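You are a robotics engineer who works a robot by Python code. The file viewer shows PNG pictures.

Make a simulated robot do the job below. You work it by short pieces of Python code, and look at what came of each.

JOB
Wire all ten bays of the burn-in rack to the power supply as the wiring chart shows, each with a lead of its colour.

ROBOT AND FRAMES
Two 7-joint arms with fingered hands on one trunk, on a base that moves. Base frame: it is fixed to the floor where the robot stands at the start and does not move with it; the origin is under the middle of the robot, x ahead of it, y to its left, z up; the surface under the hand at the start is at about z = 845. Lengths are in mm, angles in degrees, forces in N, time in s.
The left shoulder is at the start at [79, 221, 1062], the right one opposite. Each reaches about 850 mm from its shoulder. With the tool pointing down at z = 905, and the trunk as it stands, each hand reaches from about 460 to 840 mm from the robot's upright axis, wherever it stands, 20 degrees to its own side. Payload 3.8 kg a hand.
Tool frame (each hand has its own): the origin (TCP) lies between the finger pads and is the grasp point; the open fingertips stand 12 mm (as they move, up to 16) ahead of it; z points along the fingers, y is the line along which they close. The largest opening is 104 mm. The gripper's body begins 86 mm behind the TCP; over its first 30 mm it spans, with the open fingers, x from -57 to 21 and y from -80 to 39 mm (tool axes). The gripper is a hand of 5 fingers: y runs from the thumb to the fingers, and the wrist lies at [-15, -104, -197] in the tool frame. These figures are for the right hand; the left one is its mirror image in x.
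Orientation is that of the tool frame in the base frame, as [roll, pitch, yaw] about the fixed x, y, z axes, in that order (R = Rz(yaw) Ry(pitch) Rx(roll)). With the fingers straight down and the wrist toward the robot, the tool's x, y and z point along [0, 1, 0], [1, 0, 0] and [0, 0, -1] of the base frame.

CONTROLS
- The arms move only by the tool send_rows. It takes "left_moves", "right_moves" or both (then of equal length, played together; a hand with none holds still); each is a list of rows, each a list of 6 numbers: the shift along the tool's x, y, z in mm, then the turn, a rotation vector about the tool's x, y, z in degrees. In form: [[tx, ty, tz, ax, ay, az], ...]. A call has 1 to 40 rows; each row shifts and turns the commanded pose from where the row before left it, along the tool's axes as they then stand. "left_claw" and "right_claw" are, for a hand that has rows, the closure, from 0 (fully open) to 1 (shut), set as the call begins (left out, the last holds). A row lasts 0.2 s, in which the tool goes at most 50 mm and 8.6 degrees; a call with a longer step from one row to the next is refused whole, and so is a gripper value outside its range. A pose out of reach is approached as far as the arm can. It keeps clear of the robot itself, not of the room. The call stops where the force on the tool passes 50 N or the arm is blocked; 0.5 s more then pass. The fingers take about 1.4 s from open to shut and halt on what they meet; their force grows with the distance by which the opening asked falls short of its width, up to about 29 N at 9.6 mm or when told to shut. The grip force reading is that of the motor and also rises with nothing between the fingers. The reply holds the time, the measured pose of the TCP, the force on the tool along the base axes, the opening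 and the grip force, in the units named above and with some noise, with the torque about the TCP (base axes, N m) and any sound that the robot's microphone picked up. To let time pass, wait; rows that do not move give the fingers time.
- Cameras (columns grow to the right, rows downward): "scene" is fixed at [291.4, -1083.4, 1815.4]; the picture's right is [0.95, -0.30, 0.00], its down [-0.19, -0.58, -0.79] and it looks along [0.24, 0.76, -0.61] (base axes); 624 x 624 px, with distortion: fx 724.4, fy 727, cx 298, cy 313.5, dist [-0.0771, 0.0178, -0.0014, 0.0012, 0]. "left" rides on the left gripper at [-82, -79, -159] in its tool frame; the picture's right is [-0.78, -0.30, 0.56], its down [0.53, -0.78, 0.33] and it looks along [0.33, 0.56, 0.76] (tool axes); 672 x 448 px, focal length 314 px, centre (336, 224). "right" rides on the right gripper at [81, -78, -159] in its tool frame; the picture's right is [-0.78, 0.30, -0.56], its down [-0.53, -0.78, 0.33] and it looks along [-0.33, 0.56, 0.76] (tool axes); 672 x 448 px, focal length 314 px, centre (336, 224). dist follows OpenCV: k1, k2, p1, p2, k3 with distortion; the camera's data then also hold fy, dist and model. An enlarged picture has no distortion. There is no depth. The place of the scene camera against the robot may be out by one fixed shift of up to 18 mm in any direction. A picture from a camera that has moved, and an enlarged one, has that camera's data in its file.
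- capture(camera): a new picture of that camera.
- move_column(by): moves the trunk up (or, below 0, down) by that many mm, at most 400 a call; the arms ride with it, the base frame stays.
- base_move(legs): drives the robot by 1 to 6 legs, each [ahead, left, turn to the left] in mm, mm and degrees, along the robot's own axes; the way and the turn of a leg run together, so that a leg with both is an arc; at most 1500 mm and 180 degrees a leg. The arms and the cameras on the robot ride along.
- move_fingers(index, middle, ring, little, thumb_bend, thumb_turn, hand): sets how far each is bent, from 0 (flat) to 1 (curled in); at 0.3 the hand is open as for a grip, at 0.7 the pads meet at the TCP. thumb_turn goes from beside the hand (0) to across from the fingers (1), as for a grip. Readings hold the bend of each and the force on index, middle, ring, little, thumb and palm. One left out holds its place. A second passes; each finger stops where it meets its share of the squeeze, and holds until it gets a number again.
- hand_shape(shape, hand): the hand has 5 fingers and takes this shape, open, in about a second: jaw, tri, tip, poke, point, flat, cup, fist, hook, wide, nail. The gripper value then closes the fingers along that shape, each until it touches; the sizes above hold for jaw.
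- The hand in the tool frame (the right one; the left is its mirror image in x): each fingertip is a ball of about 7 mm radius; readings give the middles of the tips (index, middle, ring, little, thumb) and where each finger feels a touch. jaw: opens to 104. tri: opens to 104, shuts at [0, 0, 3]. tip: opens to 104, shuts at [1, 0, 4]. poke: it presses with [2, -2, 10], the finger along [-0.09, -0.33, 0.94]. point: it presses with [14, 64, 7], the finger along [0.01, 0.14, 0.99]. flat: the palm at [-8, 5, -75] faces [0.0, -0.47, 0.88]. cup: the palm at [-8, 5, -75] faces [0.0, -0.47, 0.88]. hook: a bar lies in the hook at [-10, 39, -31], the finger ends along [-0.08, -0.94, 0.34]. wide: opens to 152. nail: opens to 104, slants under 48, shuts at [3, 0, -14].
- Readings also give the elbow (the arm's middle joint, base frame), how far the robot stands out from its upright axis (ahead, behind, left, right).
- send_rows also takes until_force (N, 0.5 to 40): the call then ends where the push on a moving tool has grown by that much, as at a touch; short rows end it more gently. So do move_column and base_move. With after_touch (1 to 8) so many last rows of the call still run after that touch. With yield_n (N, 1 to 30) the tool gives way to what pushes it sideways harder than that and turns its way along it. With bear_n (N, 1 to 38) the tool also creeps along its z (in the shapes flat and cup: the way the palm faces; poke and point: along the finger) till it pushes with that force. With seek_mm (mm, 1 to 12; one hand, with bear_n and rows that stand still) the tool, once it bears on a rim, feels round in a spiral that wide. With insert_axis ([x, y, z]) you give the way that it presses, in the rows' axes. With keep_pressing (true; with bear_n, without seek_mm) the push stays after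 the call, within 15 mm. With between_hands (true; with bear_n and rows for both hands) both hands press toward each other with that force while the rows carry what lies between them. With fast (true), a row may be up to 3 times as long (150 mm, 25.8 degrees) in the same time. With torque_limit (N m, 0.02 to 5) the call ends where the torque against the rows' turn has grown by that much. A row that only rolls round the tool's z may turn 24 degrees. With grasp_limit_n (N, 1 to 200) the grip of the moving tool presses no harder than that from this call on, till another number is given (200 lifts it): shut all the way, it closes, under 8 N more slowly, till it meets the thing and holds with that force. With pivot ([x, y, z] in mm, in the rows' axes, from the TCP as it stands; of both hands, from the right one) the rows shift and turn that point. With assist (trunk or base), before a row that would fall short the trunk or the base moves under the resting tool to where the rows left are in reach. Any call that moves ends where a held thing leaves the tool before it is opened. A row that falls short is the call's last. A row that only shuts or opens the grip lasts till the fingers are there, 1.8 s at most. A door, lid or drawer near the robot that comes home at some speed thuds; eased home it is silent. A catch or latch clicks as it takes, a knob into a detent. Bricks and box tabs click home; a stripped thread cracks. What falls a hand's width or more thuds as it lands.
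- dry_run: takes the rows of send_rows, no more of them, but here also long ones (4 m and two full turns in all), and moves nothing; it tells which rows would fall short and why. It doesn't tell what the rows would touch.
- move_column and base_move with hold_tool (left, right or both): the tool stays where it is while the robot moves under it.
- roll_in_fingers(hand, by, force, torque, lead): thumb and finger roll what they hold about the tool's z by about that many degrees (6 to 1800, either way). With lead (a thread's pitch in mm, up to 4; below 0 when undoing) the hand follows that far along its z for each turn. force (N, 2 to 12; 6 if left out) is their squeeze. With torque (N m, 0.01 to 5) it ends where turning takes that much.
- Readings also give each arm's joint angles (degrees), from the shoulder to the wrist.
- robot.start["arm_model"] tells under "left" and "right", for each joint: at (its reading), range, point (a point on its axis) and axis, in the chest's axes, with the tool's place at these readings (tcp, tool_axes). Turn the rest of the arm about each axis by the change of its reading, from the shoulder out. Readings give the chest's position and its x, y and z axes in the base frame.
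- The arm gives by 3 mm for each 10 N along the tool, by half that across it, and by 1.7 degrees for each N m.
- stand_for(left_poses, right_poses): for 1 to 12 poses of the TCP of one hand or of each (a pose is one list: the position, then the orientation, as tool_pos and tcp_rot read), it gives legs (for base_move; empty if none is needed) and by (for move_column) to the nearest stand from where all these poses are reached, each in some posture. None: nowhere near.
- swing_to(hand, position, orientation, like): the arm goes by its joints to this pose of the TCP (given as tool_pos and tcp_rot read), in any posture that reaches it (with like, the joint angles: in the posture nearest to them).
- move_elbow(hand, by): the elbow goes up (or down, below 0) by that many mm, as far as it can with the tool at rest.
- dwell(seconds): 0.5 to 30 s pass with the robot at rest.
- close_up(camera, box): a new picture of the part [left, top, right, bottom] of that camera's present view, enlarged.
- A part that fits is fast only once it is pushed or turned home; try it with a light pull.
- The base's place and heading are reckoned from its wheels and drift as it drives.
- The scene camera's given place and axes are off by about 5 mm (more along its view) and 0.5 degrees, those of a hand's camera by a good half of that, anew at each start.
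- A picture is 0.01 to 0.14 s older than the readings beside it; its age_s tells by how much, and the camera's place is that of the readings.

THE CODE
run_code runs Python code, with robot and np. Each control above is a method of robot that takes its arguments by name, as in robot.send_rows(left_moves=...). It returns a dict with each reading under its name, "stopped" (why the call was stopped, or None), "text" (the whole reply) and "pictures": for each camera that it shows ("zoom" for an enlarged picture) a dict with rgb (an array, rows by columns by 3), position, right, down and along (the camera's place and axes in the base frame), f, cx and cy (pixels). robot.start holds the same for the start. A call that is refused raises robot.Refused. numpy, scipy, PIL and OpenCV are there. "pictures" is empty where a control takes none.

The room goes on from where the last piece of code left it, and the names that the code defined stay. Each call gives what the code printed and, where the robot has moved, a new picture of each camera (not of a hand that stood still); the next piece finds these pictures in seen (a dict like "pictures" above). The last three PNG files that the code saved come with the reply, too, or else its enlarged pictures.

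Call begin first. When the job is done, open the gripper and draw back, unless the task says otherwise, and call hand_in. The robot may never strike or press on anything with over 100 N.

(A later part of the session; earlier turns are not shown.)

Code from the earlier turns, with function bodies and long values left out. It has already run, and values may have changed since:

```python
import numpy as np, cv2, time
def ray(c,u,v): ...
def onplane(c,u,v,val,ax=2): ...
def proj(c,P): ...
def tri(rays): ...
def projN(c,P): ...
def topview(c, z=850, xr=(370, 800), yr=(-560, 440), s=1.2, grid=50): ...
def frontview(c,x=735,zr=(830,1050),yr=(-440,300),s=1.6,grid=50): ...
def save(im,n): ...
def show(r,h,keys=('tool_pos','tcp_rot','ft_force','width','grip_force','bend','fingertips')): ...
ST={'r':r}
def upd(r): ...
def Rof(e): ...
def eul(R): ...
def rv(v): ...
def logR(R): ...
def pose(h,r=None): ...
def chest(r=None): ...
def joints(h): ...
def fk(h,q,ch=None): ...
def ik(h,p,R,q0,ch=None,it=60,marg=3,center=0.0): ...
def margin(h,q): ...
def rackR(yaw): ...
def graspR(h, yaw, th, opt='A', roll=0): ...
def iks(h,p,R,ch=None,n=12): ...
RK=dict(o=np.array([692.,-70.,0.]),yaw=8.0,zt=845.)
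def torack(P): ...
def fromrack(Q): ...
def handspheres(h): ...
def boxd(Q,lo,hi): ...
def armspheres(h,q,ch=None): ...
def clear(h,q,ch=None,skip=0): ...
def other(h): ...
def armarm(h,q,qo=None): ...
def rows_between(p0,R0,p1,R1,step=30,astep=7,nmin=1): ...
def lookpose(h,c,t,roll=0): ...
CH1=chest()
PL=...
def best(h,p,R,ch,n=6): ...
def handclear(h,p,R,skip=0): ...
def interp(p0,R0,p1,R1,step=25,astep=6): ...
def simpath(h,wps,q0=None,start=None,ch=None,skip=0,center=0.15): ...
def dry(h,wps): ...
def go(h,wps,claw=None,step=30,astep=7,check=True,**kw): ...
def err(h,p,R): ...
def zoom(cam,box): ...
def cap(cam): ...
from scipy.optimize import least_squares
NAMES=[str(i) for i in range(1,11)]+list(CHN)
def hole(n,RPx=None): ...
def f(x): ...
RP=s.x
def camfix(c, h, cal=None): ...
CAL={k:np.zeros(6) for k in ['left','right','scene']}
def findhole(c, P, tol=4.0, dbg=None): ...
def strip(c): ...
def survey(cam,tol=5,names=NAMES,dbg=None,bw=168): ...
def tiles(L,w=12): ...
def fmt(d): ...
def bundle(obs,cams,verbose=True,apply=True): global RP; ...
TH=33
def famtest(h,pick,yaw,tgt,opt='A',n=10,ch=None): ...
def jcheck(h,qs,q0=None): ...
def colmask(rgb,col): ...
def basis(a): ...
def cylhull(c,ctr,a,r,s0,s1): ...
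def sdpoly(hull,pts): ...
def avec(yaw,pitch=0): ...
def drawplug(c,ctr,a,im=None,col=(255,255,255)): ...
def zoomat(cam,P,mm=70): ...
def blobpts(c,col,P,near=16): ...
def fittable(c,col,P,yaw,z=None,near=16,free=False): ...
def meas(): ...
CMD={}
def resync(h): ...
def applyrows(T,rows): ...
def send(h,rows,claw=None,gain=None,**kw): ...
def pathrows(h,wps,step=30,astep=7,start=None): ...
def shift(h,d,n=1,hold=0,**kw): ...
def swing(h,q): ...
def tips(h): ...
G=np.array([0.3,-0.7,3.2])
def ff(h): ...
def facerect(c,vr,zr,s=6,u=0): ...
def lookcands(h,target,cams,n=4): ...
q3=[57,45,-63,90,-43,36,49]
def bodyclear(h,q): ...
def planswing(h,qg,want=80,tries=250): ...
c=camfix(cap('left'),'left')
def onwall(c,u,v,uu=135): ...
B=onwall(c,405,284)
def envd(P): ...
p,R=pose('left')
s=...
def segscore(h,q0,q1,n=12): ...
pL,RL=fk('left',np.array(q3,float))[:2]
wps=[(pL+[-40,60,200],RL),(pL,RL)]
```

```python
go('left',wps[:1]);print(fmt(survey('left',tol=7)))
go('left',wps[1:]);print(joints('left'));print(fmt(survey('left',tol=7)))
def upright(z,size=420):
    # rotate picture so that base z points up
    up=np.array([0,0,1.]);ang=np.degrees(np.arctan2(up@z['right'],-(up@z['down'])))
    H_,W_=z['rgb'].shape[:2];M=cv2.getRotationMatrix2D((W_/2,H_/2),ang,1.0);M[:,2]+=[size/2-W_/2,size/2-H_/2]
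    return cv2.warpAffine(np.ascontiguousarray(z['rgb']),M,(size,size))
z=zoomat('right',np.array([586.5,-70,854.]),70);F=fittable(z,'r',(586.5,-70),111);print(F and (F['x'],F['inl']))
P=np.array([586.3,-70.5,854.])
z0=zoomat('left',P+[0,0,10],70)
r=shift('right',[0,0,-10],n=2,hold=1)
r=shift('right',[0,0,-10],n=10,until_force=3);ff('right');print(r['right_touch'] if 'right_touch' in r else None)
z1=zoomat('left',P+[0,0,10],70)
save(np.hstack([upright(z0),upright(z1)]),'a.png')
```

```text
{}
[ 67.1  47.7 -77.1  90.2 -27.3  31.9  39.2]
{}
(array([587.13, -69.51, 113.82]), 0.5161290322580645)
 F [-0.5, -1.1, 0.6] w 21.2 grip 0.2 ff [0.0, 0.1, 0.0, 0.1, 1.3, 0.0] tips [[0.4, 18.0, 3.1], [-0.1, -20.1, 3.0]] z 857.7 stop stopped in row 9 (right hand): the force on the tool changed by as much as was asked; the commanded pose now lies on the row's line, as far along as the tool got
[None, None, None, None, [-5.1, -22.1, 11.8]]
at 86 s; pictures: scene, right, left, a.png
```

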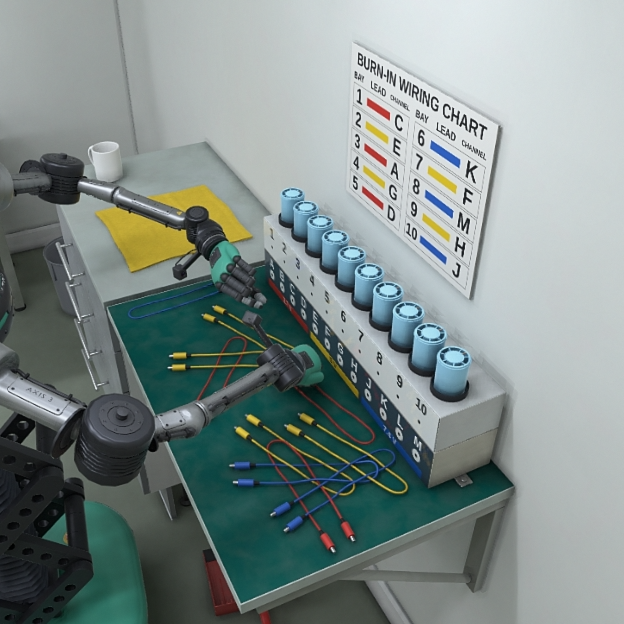

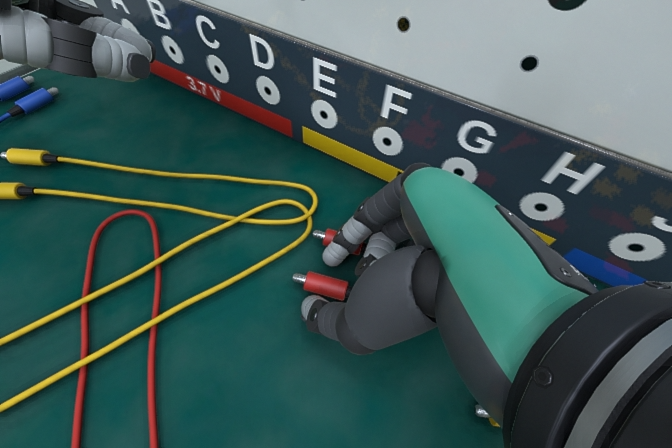

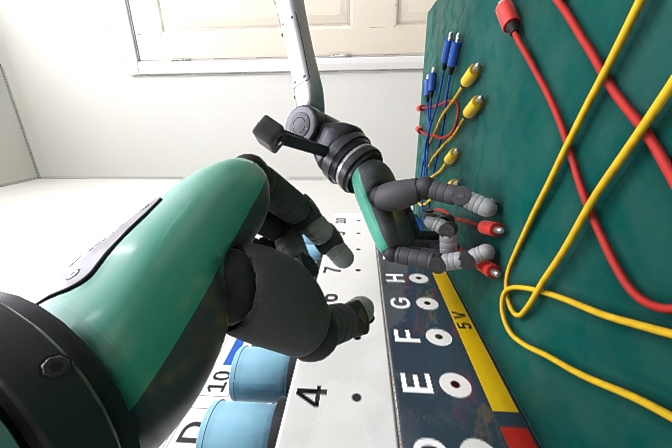

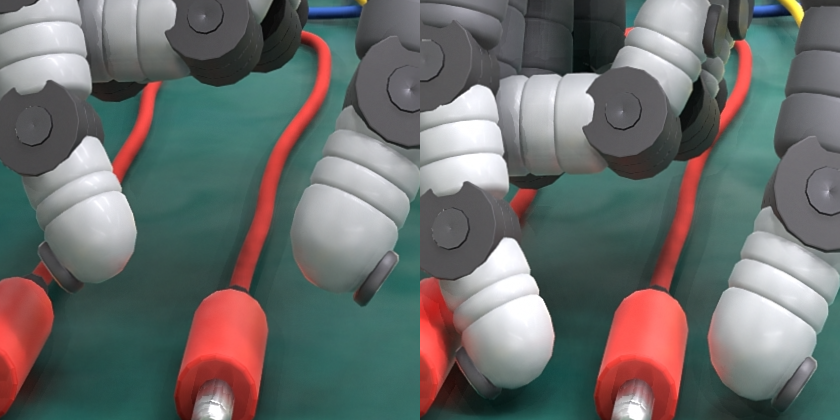

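```python
c=cap('left');im=np.ascontiguousarray(c['rgb']).copy()
for n in NAMES:
    uv=proj(c,hole(n))
    if (hole(n)-c['position'])@c['along']>20: cv2.circle(im,tuple(int(round(x)) for x in uv),3,(255,0,255),1)
print(proj(c,P),strip(c),pose('left'),fk('left',joints('left'))[0])
z=zoom('left',[420,180,560,280]);print(strip(z))
save(np.hstack([im,drawplug(z,P,avec(112))]),'a.png')
```

```text
[475.25 230.31] {'position': array([447.5, 179.9, 957.6]), 'right': array([ 0.02, -0.07, -1.  ]), 'down': array([ 0.88,  0.47, -0.01]), 'along': array([ 0.47, -0.88,  0.07]), 'f': 314.0, 'cx': 336.0, 'cy': 224.0, 'age_s': 0.018} (array([567.5,  27.6, 968.6]), array([[ 0.61, -0.43,  0.66],
       [ 0.01, -0.83, -0.55],
       [ 0.79,  0.34, -0.51]])) [566.72  27.12 970.14]
{'position': array([447.5, 179.9, 957.6]), 'right': array([ 0.02, -0.07, -1.  ]), 'down': array([ 0.88,  0.47, -0.01]), 'along': array([ 0.47, -0.88,  0.07]), 'f': 1406.9, 'cx': -353.9, 'cy': 197.1, 'age_s': 0.018}
at 86 s; pictures: a.png
```

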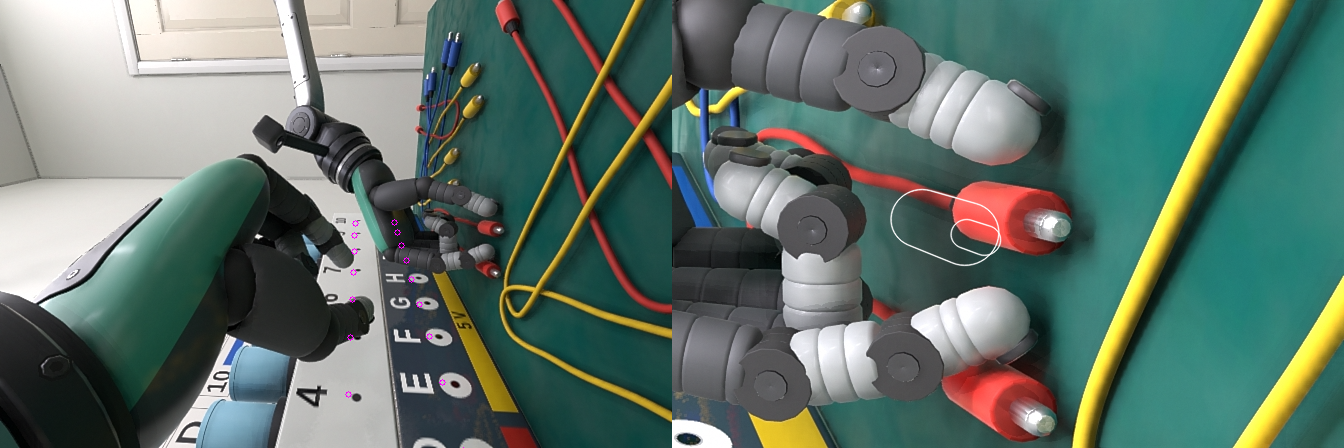

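```python
def lv(dz=0): return upright(zoom('left',[430-dz,190,542-dz,265]),448)[20:428,24:424]
L=[]
r=shift('right',[0,0,-2],n=2,hold=1);ff('right');print(r['right_touch']);L.append(lv())
r=send('right',[[0]*6]*4,claw=0.9,grasp_limit_n=8);ff('right');print(r['right_touch']);L.append(lv())
r=send('right',[[0]*6]*4,claw=1.0,grasp_limit_n=8);ff('right');print(r['right_touch'],r['right_bend']);L.append(lv())
save(np.hstack(L),'a.png')
```

```text
F [0.2, -0.5, 2.4] w 21.7 grip 0.1 ff [0.0, 0.0, 0.1, 0.0, 3.3, 0.1] tips [[0.4, 18.0, 3.1], [0.2, -19.7, 2.7]] z 857.4 stop None
[None, None, None, None, [-4.6, -21.0, 12.0]]
 F [-0.1, -0.1, 3.2] w 7.9 grip 2.9 ff [2.5, 0.1, 0.1, 0.0, 3.5, 0.0] tips [[0.6, 9.9, 4.1], [1.8, -11.7, 2.9]] z 857.7 stop None
[[0.7, 4.9, 5.6], None, None, None, [-1.2, -6.7, 5.7]]
 F [-0.9, -0.6, 3.7] w 7.9 grip 8.3 ff [7.0, 0.0, 0.1, 0.1, 7.3, 0.0] tips [[0.8, 9.1, 2.8], [1.8, -11.7, 2.9]] z 857.7 stop None
[[-0.6, 4.2, 4.3], None, None, None, [0.2, -6.2, 4.8]] [0.69, 1.0, 1.0, 1.0, 0.67, 1.0]
at 89 s; pictures: scene, right, a.png
```

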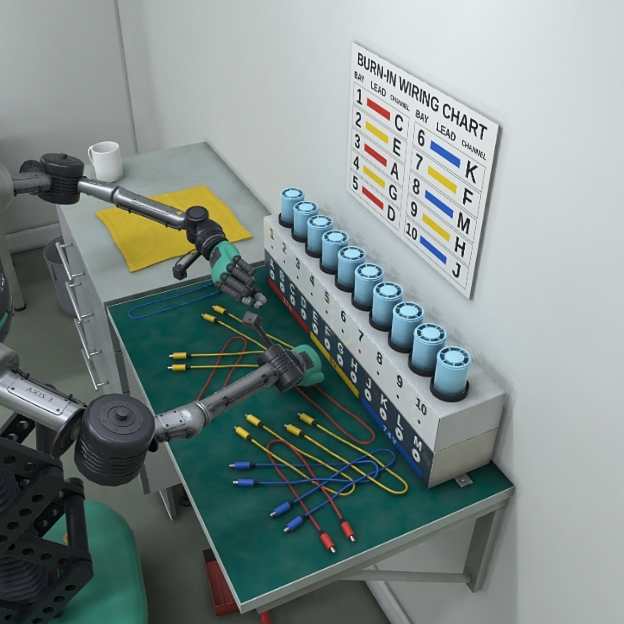

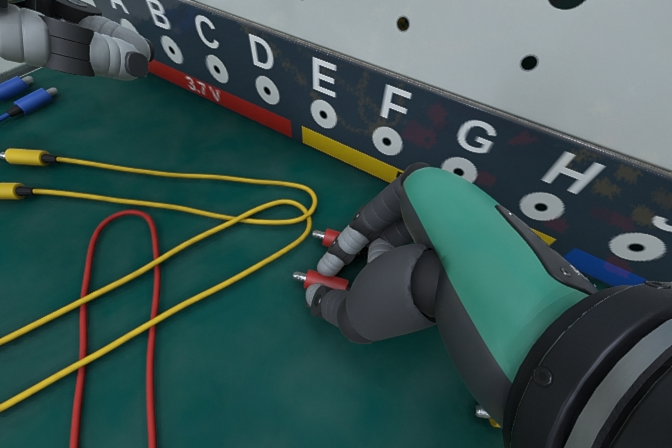

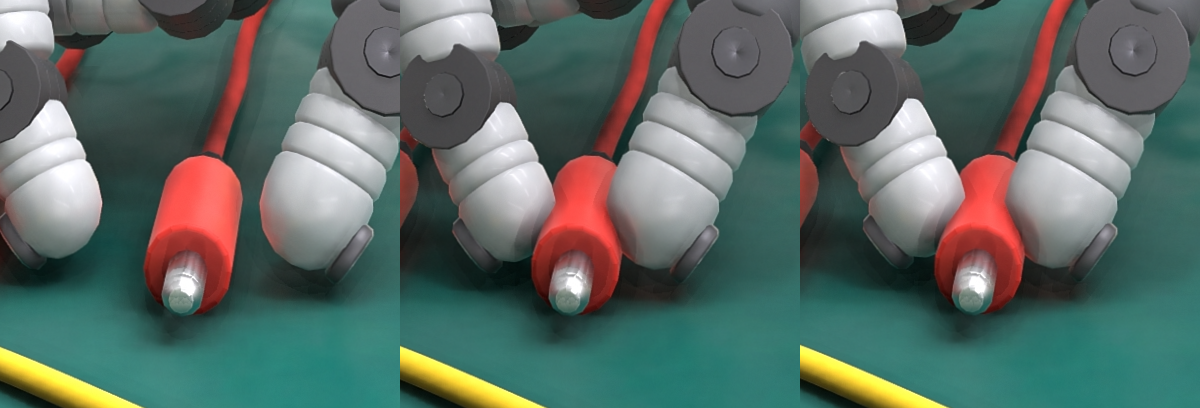

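```python
L=[]
for i in range(3):
    r=shift('right',[0,0,3],n=3,hold=1);ff('right');print(r['right_touch']);L.append(lv(3*i))
    if r['stopped']:break
save(np.hstack(L),'a.png')
```

```text
F [-0.2, -0.5, -0.2] w 8.9 grip 3.7 ff [2.0, 0.0, 0.0, 0.0, 2.1, 0.0] tips [[1.1, 10.0, 3.8], [0.2, -12.2, 2.6]] z 858.1 stop None
[[-0.1, 4.9, 4.7], None, None, None, [-1.3, -6.5, 5.1]]
 F [-0.5, 0.7, 0.2] w 8.1 grip 3.4 ff [2.2, 0.0, 0.0, 0.0, 2.1, 0.0] tips [[1.1, 10.0, 3.8], [0.2, -12.2, 2.6]] z 861.0 stop None
[[0.3, 3.8, 4.7], None, None, None, [-0.6, -6.5, 5.7]]
 F [1.1, 0.5, -0.9] w 5.5 grip 4.2 ff [2.8, 0.0, 0.1, 0.0, 2.7, 0.1] tips [[0.5, 9.0, 3.8], [1.5, -12.8, 2.5]] z 865.3 stop None
[[0.4, 5.6, 6.0], None, None, None, [0.7, -6.4, 5.0]]
at 93 s; pictures: scene, right, a.png
```

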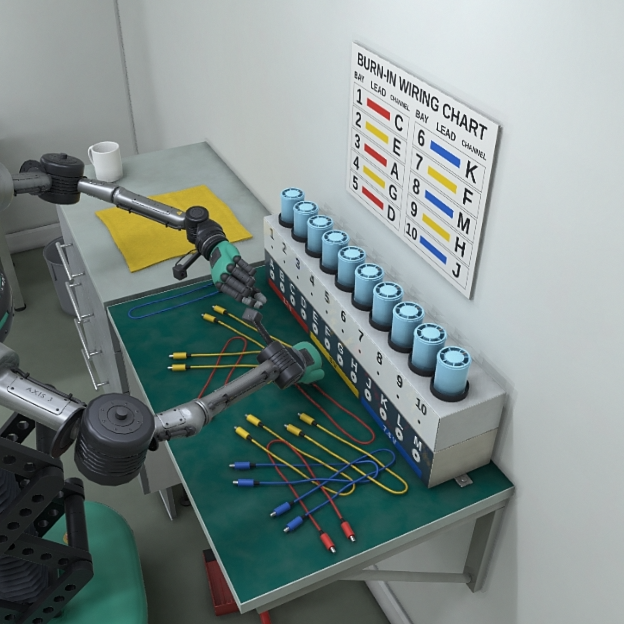

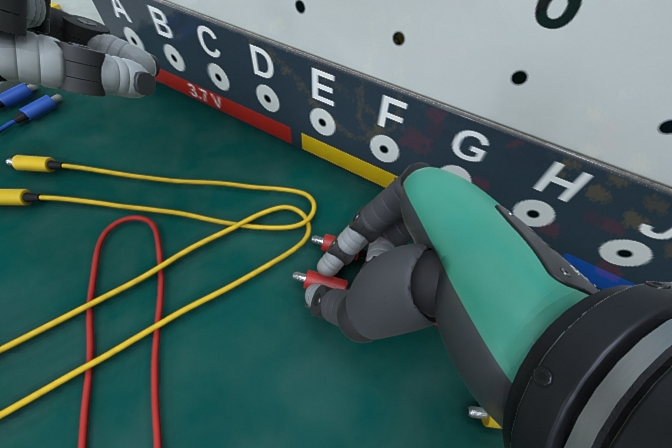

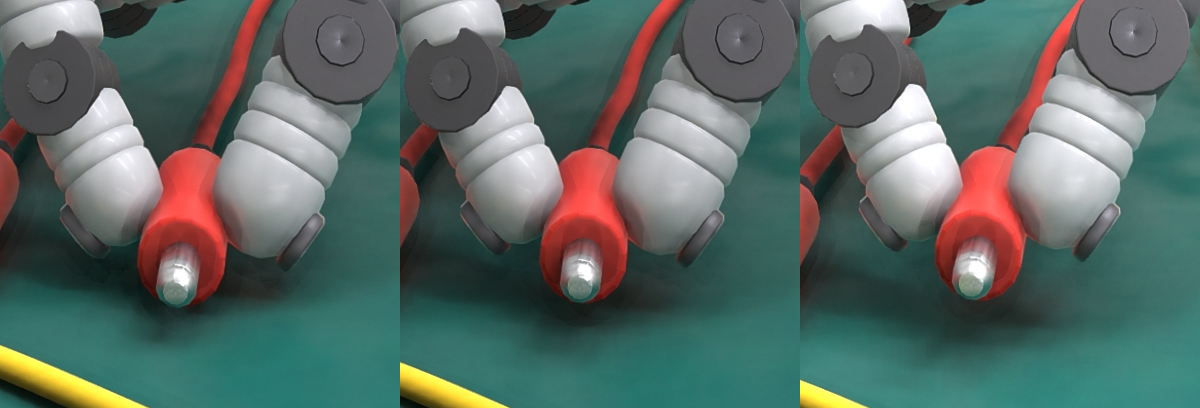

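```python
r=shift('right',[0,0,-12],n=12,until_force=2);ff('right')
r=send('right',[[0]*6]*2,claw=0.82);ff('right')
L=[]
r=shift('right',[0,0,-8],n=16,until_force=9);r=send('right',[[0]*6]*2);ff('right');print(r['right_touch'],r['right_bend']);L.append(lv())
r=send('right',[[0]*6]*5,claw=1.0,grasp_limit_n=10);ff('right');print(r['right_touch'],r['right_bend']);L.append(lv())
r=shift('right',[0,0,12],n=6,hold=4);ff('right');print(r['right_touch']);L.append(lv(6))
save(np.hstack(L),'a.png')
```

```text
F [0.2, -1.1, 2.9] w 5.5 grip 4.1 ff [4.5, 0.0, 0.0, 0.1, 4.0, 0.1] tips [[0.5, 9.0, 3.8], [1.5, -12.8, 2.5]] z 856.6 stop stopped in row 11 (right hand): the force on the tool changed by as much as was asked; the commanded pose now lies on the row's line, as far along as the tool got
 F [-0.2, 0.2, 1.1] w 20.7 grip 0.1 ff [0.1, 0.0, 0.1, 0.1, 0.9, 0.1] tips [[1.1, 18.4, 3.5], [0.1, -17.6, 3.1]] z 856.3 stop None
 F [0.2, 0.0, 4.0] w 20.7 grip 0.0 ff [0.1, 0.0, 0.1, 0.0, 4.2, 0.0] tips [[0.0, 16.0, 3.7], [-0.1, -19.1, 2.8]] z 858.4 stop None
[None, None, None, None, [-6.3, -20.1, 10.6]] [0.62, 0.93, 0.95, 0.96, 0.62, 1.0]
 F [-0.1, -0.2, 2.6] w 6.7 grip 9.9 ff [8.1, 0.0, 0.1, 0.0, 10.0, 0.0] tips [[0.9, 8.8, 3.6], [1.0, -10.8, 2.5]] z 857.1 stop None
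[[0.5, 4.8, 5.1], None, None, None, [-0.6, -6.4, 5.0]] [0.68, 1.0, 1.0, 1.0, 0.68, 1.0]
 F [-0.2, 0.3, -0.5] w 7.7 grip 4.6 ff [3.7, 0.0, 0.0, 0.0, 3.7, 0.0] tips [[0.8, 9.9, 4.1], [1.0, -10.8, 2.5]] z 869.1 stop None
[[-0.5, 6.3, 4.9], None, None, None, [0.1, -5.6, 4.6]]
at 106 s; pictures: scene, right, a.png
```

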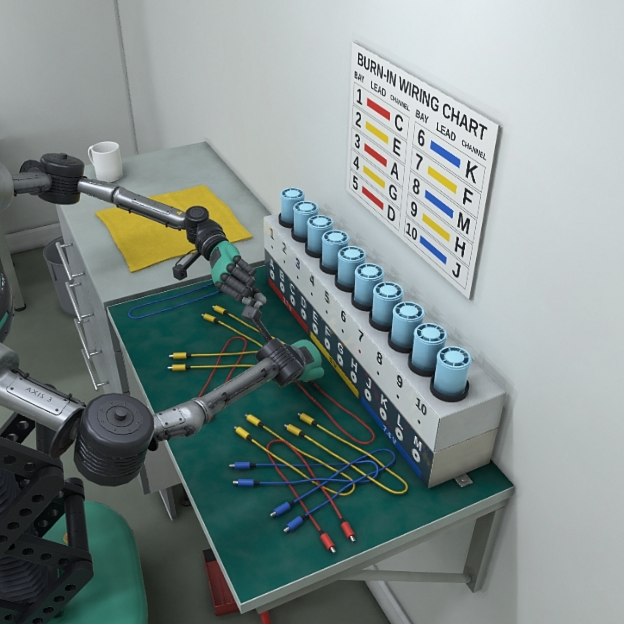

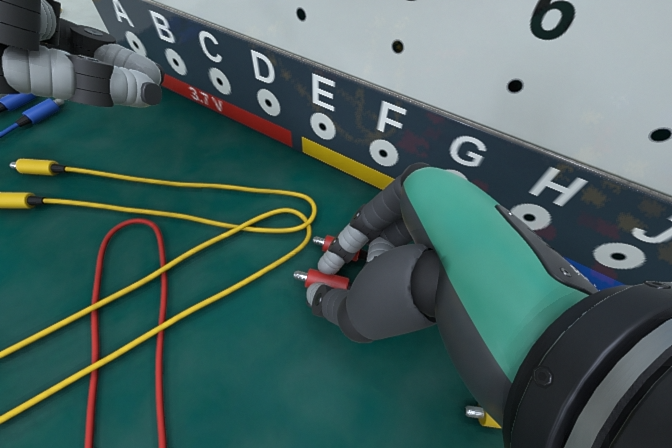

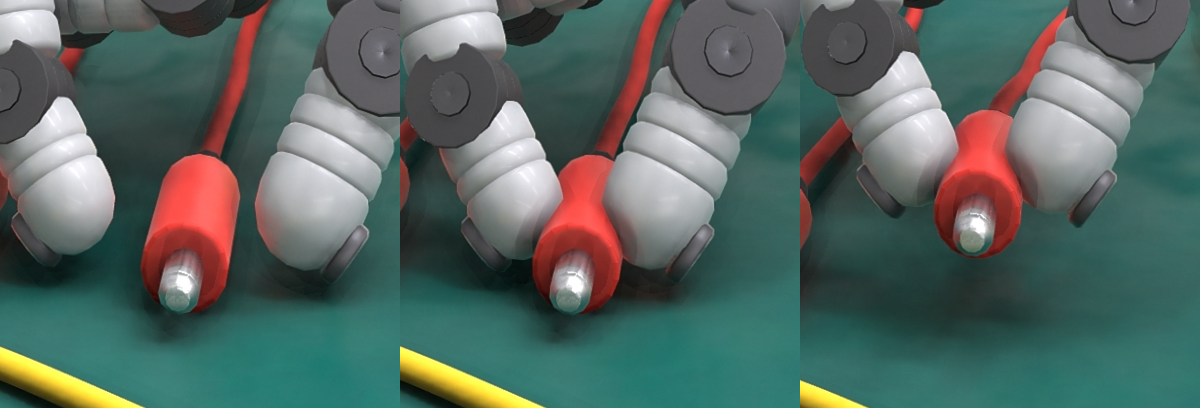

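```python
# rough left correction from hand-picked sockets, then survey
c=cap('left');pts={'4':(357,398),'E':(456,385),'F':(441,338),'G':(429,304),'H':(419,277)}
def f(x): return np.r_[np.concatenate([proj(camfix(c,'left',x),hole(n))-uv for n,uv in pts.items()]),x[:3]/8,x[3:]/0.5]
s=least_squares(f,np.zeros(6));print(s.x,s.fun[:10]);CAL['left']=s.x
print(fmt(survey('left',tol=5)))
print(joints('right'))
for tgt in 'DEC':
  for roll in (0,10,20):
    e=hole(tgt)-avec(RP[2])*13;s0=CMD['right'][0]+[0,0,50];s1=e-avec(RP[2])*60+[0,0,15]
    wps=[(s0,CMD['right'][1])]+[(s0+(s1-s0)*t,graspR('right',112+(RP[2]-112)*t,TH,roll=roll*t)) for t in (0.5,1)]+[(e,graspR('right',RP[2],TH,roll=roll))]
    s=simpath('right',wps,skip=4);print(tgt,roll,s)
save(np.zeros((8,8,3),np.uint8),'a.png')
```

```text
[-5.7   2.34 10.99 -0.11 -0.32 -0.09] [ 0.42  0.29  0.27  0.14 -1.06 -0.8  -0.59 -0.66  0.83  1.16]
{'4': ([-0.9, 0.7], 6.7), 'E': ([-1.0, 0.6], 6.6), 'F': ([-1.0, 0.8], 6.7), '7': ([-1.5, 1.6], 6.8), '8': ([-1.5, 1.9], 6.8), 'G': ([-0.9, 1.1], 6.6), 'H': ([-0.9, 1.4], 6.6)}
[ 71.5  39.5 -82.2  75.  102.4 -35.9   8.4]
D 0 {'err': 11.0, 'clear': 26, 'marg': 1, 'armarm': -81, 'jump': 27, 'q': array([ 78., -22., -90.,  25.,  29., -84., 149.])}
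D 10 {'err': 0.1, 'clear': 20, 'marg': 1, 'armarm': -75, 'jump': 16, 'q': array([ 70., -22., -56.,  27.,   2., -83., 143.])}
D 20 {'err': 0.0, 'clear': 20, 'marg': 7, 'armarm': -64, 'jump': 14, 'q': array([ 64., -16., -48.,  41.,   1., -84., 141.])}
E 0 {'err': 0.0, 'clear': 20, 'marg': 4, 'armarm': -74, 'jump': 14, 'q': array([ 64., -19., -47.,  34., -17., -88., 136.])}
E 10 {'err': 0.0, 'clear': 20, 'marg': 10, 'armarm': -53, 'jump': 13, 'q': array([ 61., -13., -45.,  45.,  -9., -88., 135.])}
E 20 {'err': 0.0, 'clear': 20, 'marg': 15, 'armarm': -50, 'jump': 13, 'q': array([ 59.,  -8., -43.,  53.,  -1., -87., 136.])}
C 0 {'err': 46.0, 'clear': 30, 'marg': 1, 'armarm': -79, 'jump': 42, 'q': array([  81.,  -22., -100.,   29.,   40.,  -84.,  155.])}
C 10 {'err': 24.7, 'clear': 28, 'marg': 1, 'armarm': -78, 'jump': 24, 'q': array([ 82., -22., -99.,  27.,  46., -79., 156.])}
C 20 {'err': 5.2, 'clear': 23, 'marg': 1, 'armarm': -73, 'jump': 42, 'q': array([ 81., -22., -90.,  25.,  45., -74., 154.])}
at 106 s; pictures: a.png
```

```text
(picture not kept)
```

```python
z=camfix(zoom('scene',[0,330,294,624]),'scene');save(z['rgb'],'a.png')
sc=camfix(cap('scene'),'scene')
for nm,uv,zz in (('cab top front right',(104,304),860),('cab top front left',(47,172),860),('bench front left',(109,308),848),('bench front right',(241,612),848),('cab bottom corner',(143,492),100),('cab bottom corner',(143,492),50),('base edge',(147,600),250),('base edge',(135,540),250),('base edge',(105,505),250),('base edge',(147,600),300),('base edge',(135,540),300),('base edge',(105,505),300)):
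    Pq=onplane(sc,*uv,zz);print(nm,Pq,torack(Pq))
R_=graspR('right',8,TH,roll=20)
for n in 'AC1':
    p_=hole(n)-avec(8)*13
    print(n,robot.stand_for(right_poses=[[float(x) for x in np.r_[p_,eul(R_)]]])['text'])
```

```text
cab top front right [275.95 273.13 860.  ] [-366.93  396.74  860.  ]
cab top front left [176.88 993.9  860.  ] [-367.3  1124.29  860.  ]
bench front left [284.87 271.4  848.  ] [-358.33  393.82  848.  ]
bench front right [ 386.86 -526.93  848.  ] [-365.61 -410.97  848.  ]
cab bottom corner [268.05 367.05 100.  ] [-362.02  490.87  100.  ]
cab bottom corner [266.99 409.36  50.  ] [-357.33  532.92   50.  ]
base edge [232.04 -85.38 250.  ] [-459.09   47.5   250.  ]
base edge [228.69  92.41 250.  ] [-438.28  224.1   250.  ]
base edge [166.93 227.2  250.  ] [-481.18  366.02  250.  ]
base edge [ 234.35 -117.28  300.  ] [-461.13   15.58  300.  ]
base edge [231.11  54.82 300.  ] [-440.98  186.53  300.  ]
base edge [171.32 185.3  300.  ] [-482.51  323.92  300.  ]
A legs: [[0.0, 150.0, 0.0], [0.0, 0.0, 15.0]]
by: -100.0
C legs: [[150.0, 0.0, 0.0]]
by: -100.0
1 legs: [[0.0, 150.0, 0.0], [0.0, 0.0, 15.0]]
by: -100.0
at 106 s; pictures: scene, a.png
```

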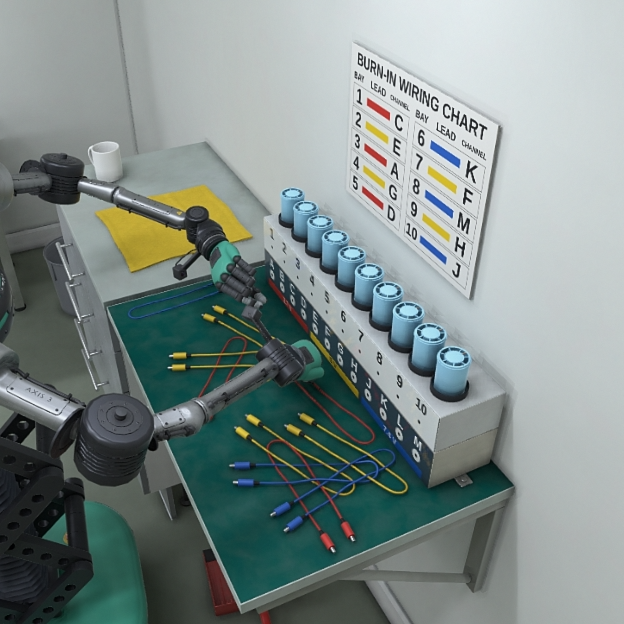

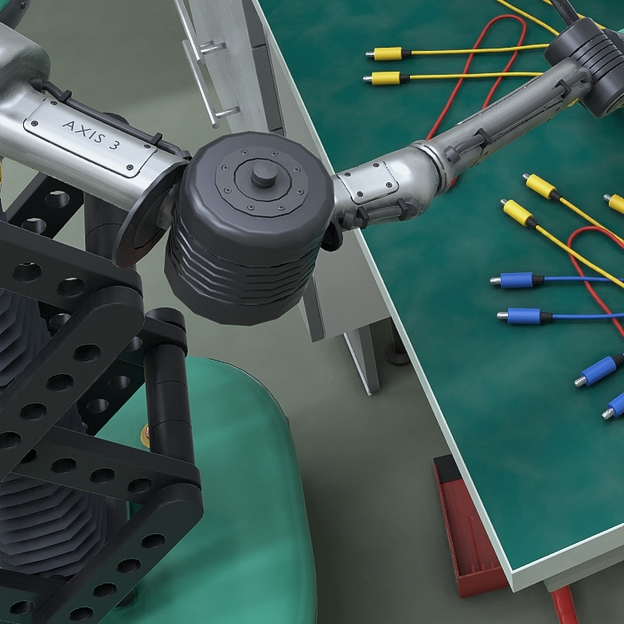

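```python
MUG=torack(onplane(sc,109,176,860));print(MUG)
def envd(P):
    Q=torack(P)
    return np.minimum.reduce([boxd(Q,[-370,-420,700],[200,1200,RK['zt']]),boxd(Q,[0,-345,800],[130,345,1020]),boxd(Q,[22,-335,800],[95,335,1103]),125-Q[...,0],boxd(Q,[-400,385,700],[200,1200,RK['zt']+15]),boxd(Q,[-150,-900,1850],[200,300,1960]),boxd(Q,[MUG[0]-70,MUG[1]-70,800],[MUG[0]+70,MUG[1]+70,980])])
def chest_at(vb,turn=7.6,ch=None):
    cp,cR=ch or CH1;b0=np.array([3.1,3.8,0]);Rz=rackR(turn);ub=torack(b0)[0]
    return fromrack([ub,vb,0])+Rz@(cp-b0),Rz@cR
print(torack([3.1,3.8,0]))
QI=np.array([54,-5,-37,55,-22,-88,124.]);QP=np.array([65,39,-76,75,95,-36,11.]);QP2=np.array([70,48,-81,58,127,-88,-64.])
def rate(h,p,R,ch,seeds):
    b=(-99,None)
    for q0 in seeds:
        q,e=ik(h,np.array(p,float),R,q0,ch,it=60,marg=1,center=0.4)
        if e<1.5 and q[5]<0:
            s=min(margin(h,q),clear(h,q,ch,skip=13),q[3]-15)
            if s>b[0]:b=(s,q)
    return b
for vb in (60,163,260,360,440):
    ch=chest_at(vb)
    print(vb,{n:int(rate('right',hole(n)-avec(RP[2])*13,graspR('right',RP[2],TH),ch,[QI])[0]) for n in ['A','1','C','D','E','5','G','7','J','K','M','10']})
    print('    ',{k:int(rate('right',(x,y,856),graspR('right',yw,TH),ch,[QI,QP,QP2,QP2+[0,0,0,0,20,0,-50],QI+[0,0,0,0,-50,0,30]])[0]) for k,(x,y,yw) in PL.items() if k[-1]=='a'})
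```

```text
[-206.53 1011.19  860.  ]
[-673.81  166.92    0.  ]
60 {'A': -99, '1': -99, 'C': -99, 'D': -99, 'E': -99, '5': 8, 'G': 13, '7': 15, 'J': 20, 'K': 24, 'M': 30, '10': 26}
     {'b1a': -99, 'yAa': 25, 'yBa': 38, 'rAa': 6, 'rBa': 23, 'yCa': 43, 'yDa': 40, 'b2a': 34, 'b3a': 7, 'rCa': -3}
163 {'A': -99, '1': -99, 'C': -99, 'D': 6, 'E': 12, '5': 14, 'G': 20, '7': 21, 'J': 27, 'K': 30, 'M': 30, '10': 32}
     {'b1a': -99, 'yAa': 43, 'yBa': 43, 'rAa': 6, 'rBa': 23, 'yCa': 43, 'yDa': 43, 'b2a': 25, 'b3a': -99, 'rCa': -99}
260 {'A': -99, '1': -99, 'C': 11, 'D': 15, 'E': 19, '5': 19, 'G': 26, '7': 26, 'J': 30, 'K': 30, 'M': 30, '10': 39}
     {'b1a': -99, 'yAa': 43, 'yBa': 40, 'rAa': 5, 'rBa': 23, 'yCa': 31, 'yDa': 43, 'b2a': 14, 'b3a': -99, 'rCa': -99}
360 {'A': 11, '1': 11, 'C': 18, 'D': 22, 'E': 26, '5': 25, 'G': 30, '7': 32, 'J': 30, 'K': 30, 'M': 2, '10': 22}
     {'b1a': 5, 'yAa': 43, 'yBa': 34, 'rAa': 2, 'rBa': 23, 'yCa': -99, 'yDa': 43, 'b2a': -99, 'b3a': -99, 'rCa': -99}
440 {'A': 17, '1': 15, 'C': 24, 'D': 28, 'E': 30, '5': 29, 'G': 30, '7': 39, 'J': 30, 'K': 21, 'M': -99, '10': -99}
     {'b1a': 12, 'yAa': 43, 'yBa': 27, 'rAa': 1, 'rBa': 6, 'yCa': -99, 'yDa': 20, 'b2a': -99, 'b3a': -99, 'rCa': -99}
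at 106 s; pictures: none, as the robot has not moved
```

```python
def trial(th,roll,limit=12,lift=12):
    r=shift('right',[0,0,-16],n=8,until_force=2)
    r=send('right',[[0]*6]*2,claw=0.80)
    shift('right',[0,0,12],n=1)
    Rg=graspR('right',113,th,roll=roll);Pc=np.array([586.3,-70.3,857.])
    go('right',[(Pc+[0,0,6]-Rg@G,Rg)]);send('right',[[0]*6])
    r=shift('right',[0,0,-12],n=8,until_force=3);r=shift('right',[0,0,-1.5],n=1,hold=1);print(th,roll);ff('right')
    r=send('right',[[0]*6]*6,claw=1.0,grasp_limit_n=limit);ff('right')
    r=shift('right',[0,0,lift],n=4,hold=6);ff('right');print(r['right_touch'])
    return lv(6)
L=[trial(33,3),trial(25,3),trial(10,3)]
save(np.hstack(L),'a.png')
```

```text
33 3
 F [0.0, -0.7, 4.3] w 19.8 grip 0.0 ff [3.7, 0.0, 0.0, 0.1, 0.1, 0.1] tips [[0.2, 16.3, 3.9], [0.6, -18.0, 3.9]] z 857.9 stop None
 F [-0.5, 1.4, 3.4] w 5.8 grip 11.7 ff [10.9, 0.0, 0.0, 0.1, 10.5, 0.1] tips [[1.0, 8.2, 3.5], [-0.1, -11.3, 3.5]] z 857.3 stop None
 F [-0.3, -0.2, -0.1] w 5.0 grip 5.5 ff [4.1, 0.0, 0.0, 0.0, 3.9, 0.0] tips [[1.0, 8.2, 3.5], [-0.1, -11.3, 3.5]] z 868.2 stop None
[[0.3, 4.9, 6.0], None, None, None, [-1.0, -4.8, 5.1]]
25 3
 F [0.2, 0.9, 1.9] w 22.1 grip 0.1 ff [2.1, 0.1, 0.0, 0.1, 0.1, 0.0] tips [[-0.1, 17.8, 4.4], [0.7, -18.7, 1.7]] z 857.6 stop None
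 F [0.3, 0.1, 2.7] w 3.7 grip 12.3 ff [12.0, 0.0, 0.0, 0.0, 11.5, 0.0] tips [[3.3, 8.4, 4.2], [0.0, -10.7, 3.5]] z 856.9 stop None
 F [0.5, 0.9, 0.3] w 0.2 grip 12.1 ff [0.0, 0.0, 0.1, 0.0, 0.1, 0.1] tips [[1.4, 5.5, 4.3], [0.1, -3.1, 1.9]] z 868.1 stop stopped in row 6 (right hand): the held thing left the tool; the commanded pose is now the measured one
Traceback (most recent call last):
  File "code38", line 12, in <module>
    L=[trial(33,3),trial(25,3),trial(10,3)]
                   ~~~~~^^^^^^
  File "code38", line 10, in trial
    r=shift('right',[0,0,lift],n=4,hold=6);ff('right');print(r['right_touch'])
                                                             ~^^^^^^^^^^^^^^^
KeyError: 'right_touch'
at 131 s; pictures: scene, right, 283_zoom.png
```

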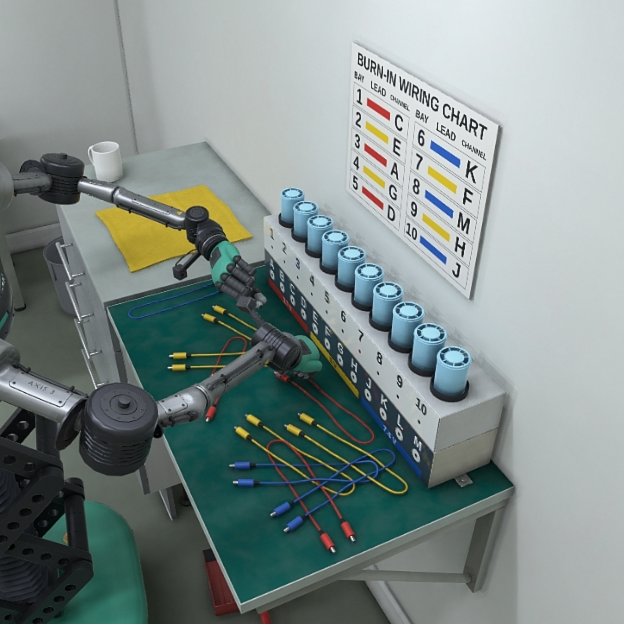

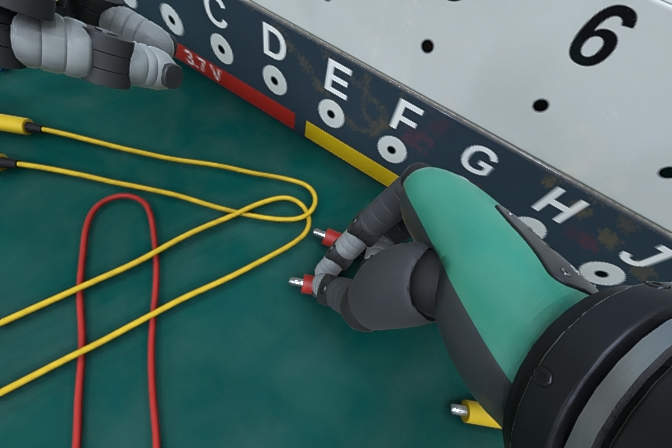

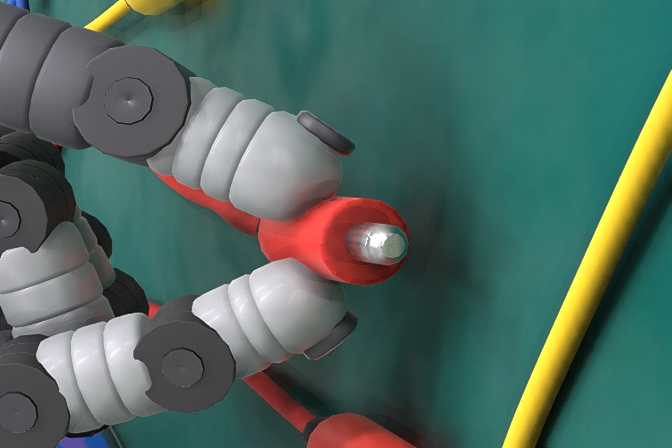

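```python
r=send('right',[[0]*6]*2,claw=0.8)
shift('right',[0,0,25],n=1)
r=upd(robot.hand_shape(shape='nail',hand='right'))
r=send('right',[[0]*6]*3,claw=0.79);ff('right');print(r['right_fingertips'])
GN=np.array([2.4,-0.3,-14.5])
Rg=graspR('right',113,20);a=avec(113)
go('right',[(np.array([586.3,-70.3,885.])-35*a-Rg@GN,Rg)]);send('right',[[0]*6])
z=zoomat('right',P,70);F=fittable(z,'r',P,112);print(F and (F['x'],F['inl']))
z1=zoom('left',[380,150,540,300])
save(np.hstack([z['rgb'],upright(z1,448)]),'a.png')
```

```text
F [0.2, 0.4, -0.2] w 22.9 grip 0.0 ff [0.0, 0.1, 0.0, 0.0, 0.0, 0.0] tips [[2.0, 18.0, -13.9], [1.6, -19.0, -14.1]] z 892.2 stop None
[[2.0, 18.0, -13.9], [-9.4, -3.7, -47.6], [-25.0, -7.3, -54.5], [-36.2, -8.3, -61.8], [1.6, -19.0, -14.1]]
(array([586.46, -69.9 , 122.99]), 0.8275862068965517)
at 138 s; pictures: scene, right, a.png
```

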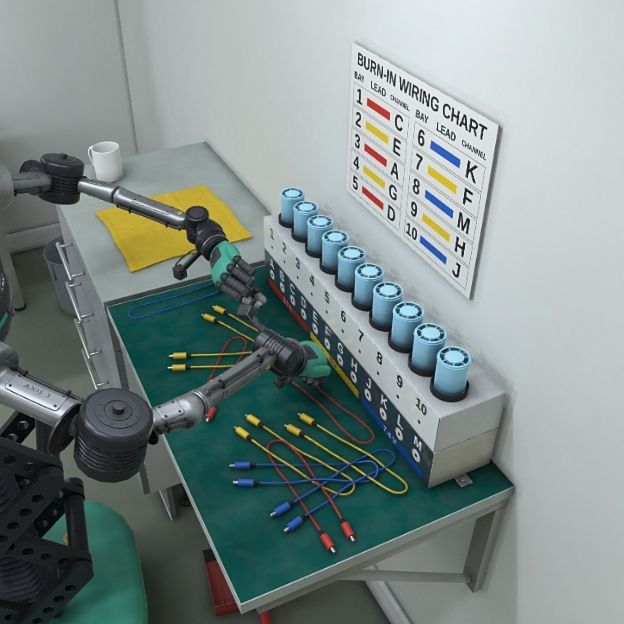

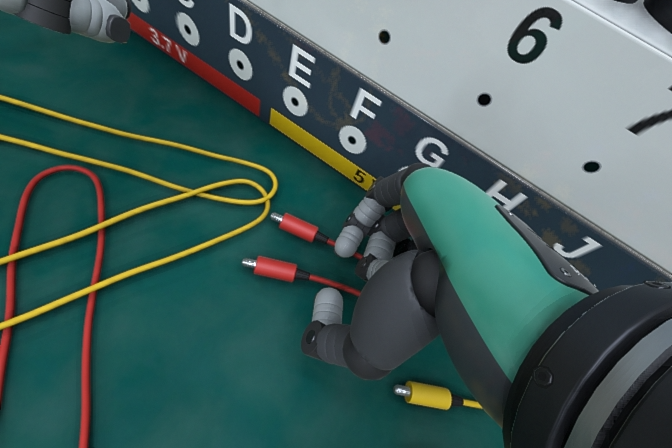

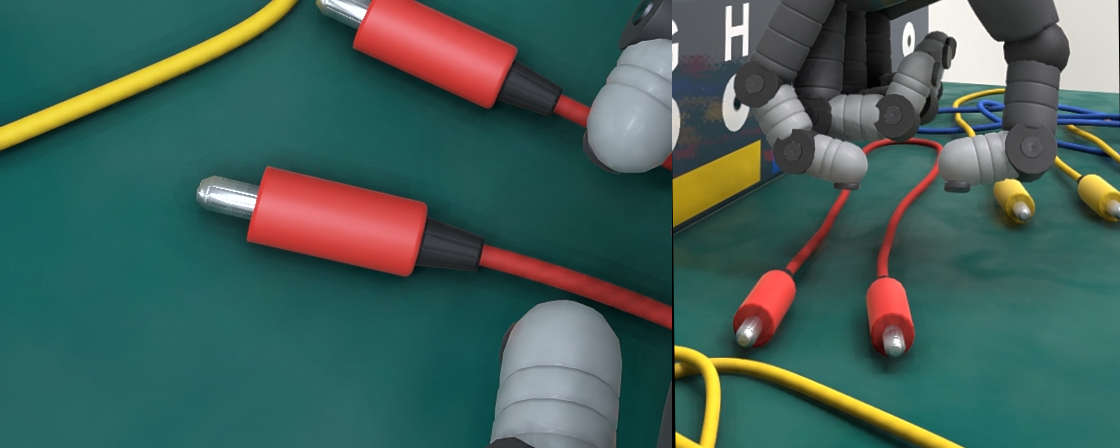

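```python
shift('right',[0,0,20],n=1)
r=upd(robot.hand_shape(shape='tip',hand='right'));r=send('right',[[0]*6]*2,claw=0.8)
def lookplug(col,P,yaw,th=TH):
    Rg=graspR('right',yaw,th,roll=1.5);a=avec(yaw)
    go('right',[(np.array([P[0],P[1],RK['zt']+6+32])-38*a,Rg)]);send('right',[[0]*6])
    z=zoomat('right',np.array([P[0],P[1],RK['zt']+6]),70);return fittable(z,col,P,yaw)
F=lookplug('r',P,123);print(F['x'],F['inl'])
def grab(Pp,yaw,limit=4,th=TH,roll=1.5,claw=0.8):
    Rg=graspR('right',yaw,th,roll=roll);Pc=np.array([Pp[0],Pp[1],855.5])
    go('right',[(Pc+[0,0,22]-Rg@G,Rg),(Pc+[0,0,5]-Rg@G,Rg)],claw=claw)
    r=shift('right',[0,0,-12],n=8,until_force=2.5);r=shift('right',[0,0,-1.5],n=1,hold=1);ff('right')
    r=send('right',[[0]*6]*6,claw=1.0,grasp_limit_n=limit);ff('right');print(r.get('right_touch'))
    return r
grab(F['p'],F['x'][2]);L=[lv()]
r=shift('right',[0,0,12],n=4,hold=2);ff('right');print(r.get('right_touch'));L.append(lv(6));za=zoom('right',[270,250,382,325])
r=upd(robot.dwell(seconds=25));ff('right');print(r.get('right_touch'));L.append(lv(6));zb=zoom('right',[270,250,382,325])
save(np.hstack(L),'a.png');save(np.hstack([za['rgb'][:,:500],zb['rgb'][:,:500]]),'b.png')
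```

```text
[585.78 -67.57 122.99] 0.9161147902869757
 F [-1.8, 0.5, 2.4] w 19.1 grip 0.0 ff [2.8, 0.0, 0.0, 0.0, 0.1, 0.0] tips [[-0.5, 16.7, 4.1], [0.1, -18.7, 2.9]] z 857.5 stop None
 F [0.3, 0.2, 3.4] w 3.9 grip 4.7 ff [6.3, 0.0, 0.0, 0.0, 5.3, 0.1] tips [[1.2, 10.4, 3.9], [1.2, -12.0, 4.0]] z 858.2 stop None
[[-0.6, 6.5, 7.3], None, None, None, [-1.1, -6.2, 5.0]]
 F [0.3, 0.2, -0.6] w 2.8 grip 2.8 ff [3.9, 0.0, 0.0, 0.1, 4.0, 0.0] tips [[1.2, 10.4, 3.9], [-0.6, -10.6, 3.0]] z 868.4 stop None
[[-0.3, 5.6, 5.8], None, None, None, [-1.4, -6.1, 5.3]]
 F [-0.4, 0.0, -1.4] w 1.9 grip 3.2 ff [3.5, 0.1, 0.0, 0.0, 3.8, 0.1] tips [[1.2, 10.4, 3.9], [1.2, -13.0, 3.5]] z 868.3 stop None
[[-0.3, 4.7, 6.0], None, None, None, [0.0, -5.9, 5.6]]
at 175 s; pictures: scene, right, a.png, b.png
```

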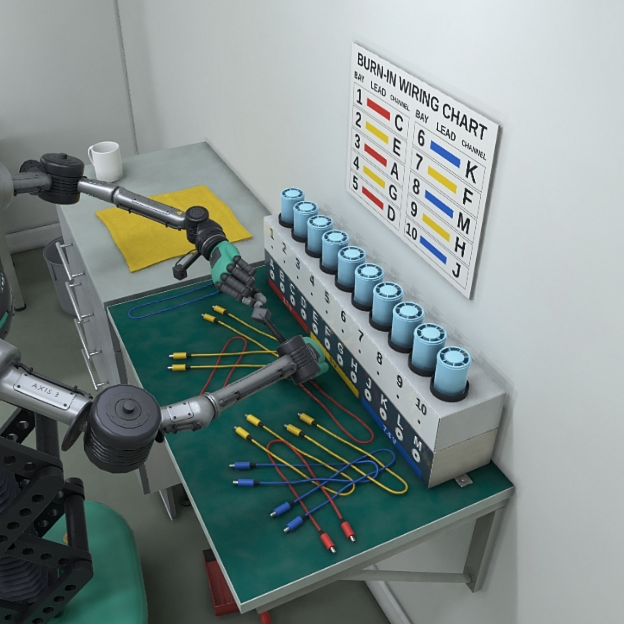

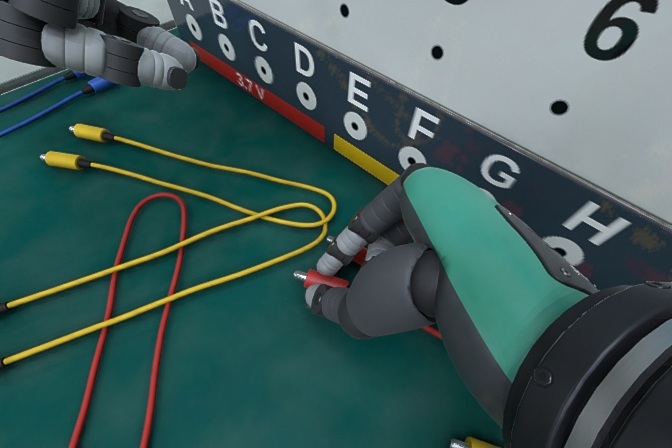

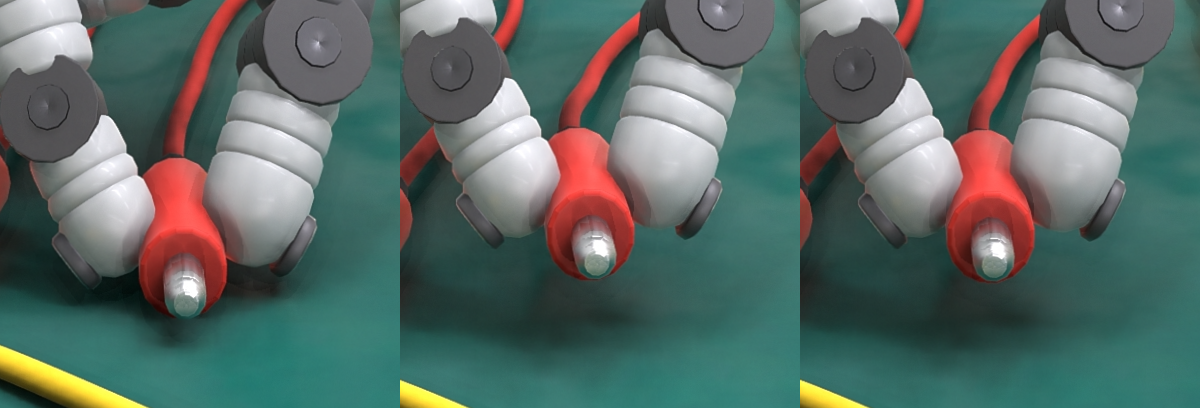

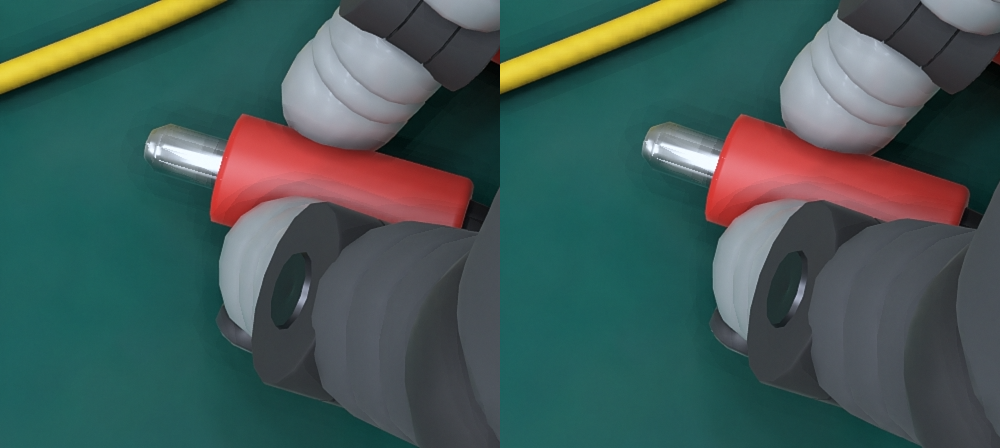

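```python
def setdown(dz=-20,claw=0.8):
    r=shift('right',[0,0,dz],n=int(abs(dz)/2),until_force=1.5)
    r=send('right',[[0]*6]*2,claw=claw);return r
setdown();shift('right',[0,0,40],n=2)
p,R=CMD['left'];wl=[(p+[-30,60,150],R),(p+[-90,230,230],R)]
print(simpath('left',wl));go('left',wl);print(joints('left'))
p,R=CMD['right'];wr=[(np.array([540,-110,1020.]),graspR('right',90,TH))];print(simpath('right',wr));go('right',wr)
# scene camera in rack coordinates
_sc=camfix(cap('scene'),'scene');Rr=rackR(RK['yaw'])
SCN=dict(position=torack(_sc['position']),right=_sc['right']@Rr,down=_sc['down']@Rr,along=_sc['along']@Rr)
_camfix=camfix
def camfix(c,h,cal=None):
    if h!='scene':return _camfix(c,h,cal)
    d=dict(c);Rr=rackR(RK['yaw']);d['position']=fromrack(SCN['position'])
    for k in ('right','down','along'):d[k]=Rr@SCN[k]
    return d
print(ST['r']['stands out'],ST['r']['robot x, y, heading'])
```

```text
{'err': 0.0, 'clear': 91, 'marg': 38, 'armarm': 104, 'jump': 4, 'q': array([ 78.,  86., -59., 101., -19.,  63.,  58.])}
[ 84.9  85.8 -66.4 101.2 -18.4  62.9  57.5]
{'err': 0.0, 'clear': 44, 'marg': 33, 'armarm': 329, 'jump': 12, 'q': array([ 75.,  60., -70., 111.,  68., -50.,  65.])}
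[581.0, 316.0, 570.0, 532.0] [3.1, 3.8, 0.2]
at 185 s; pictures: scene, right, left
```

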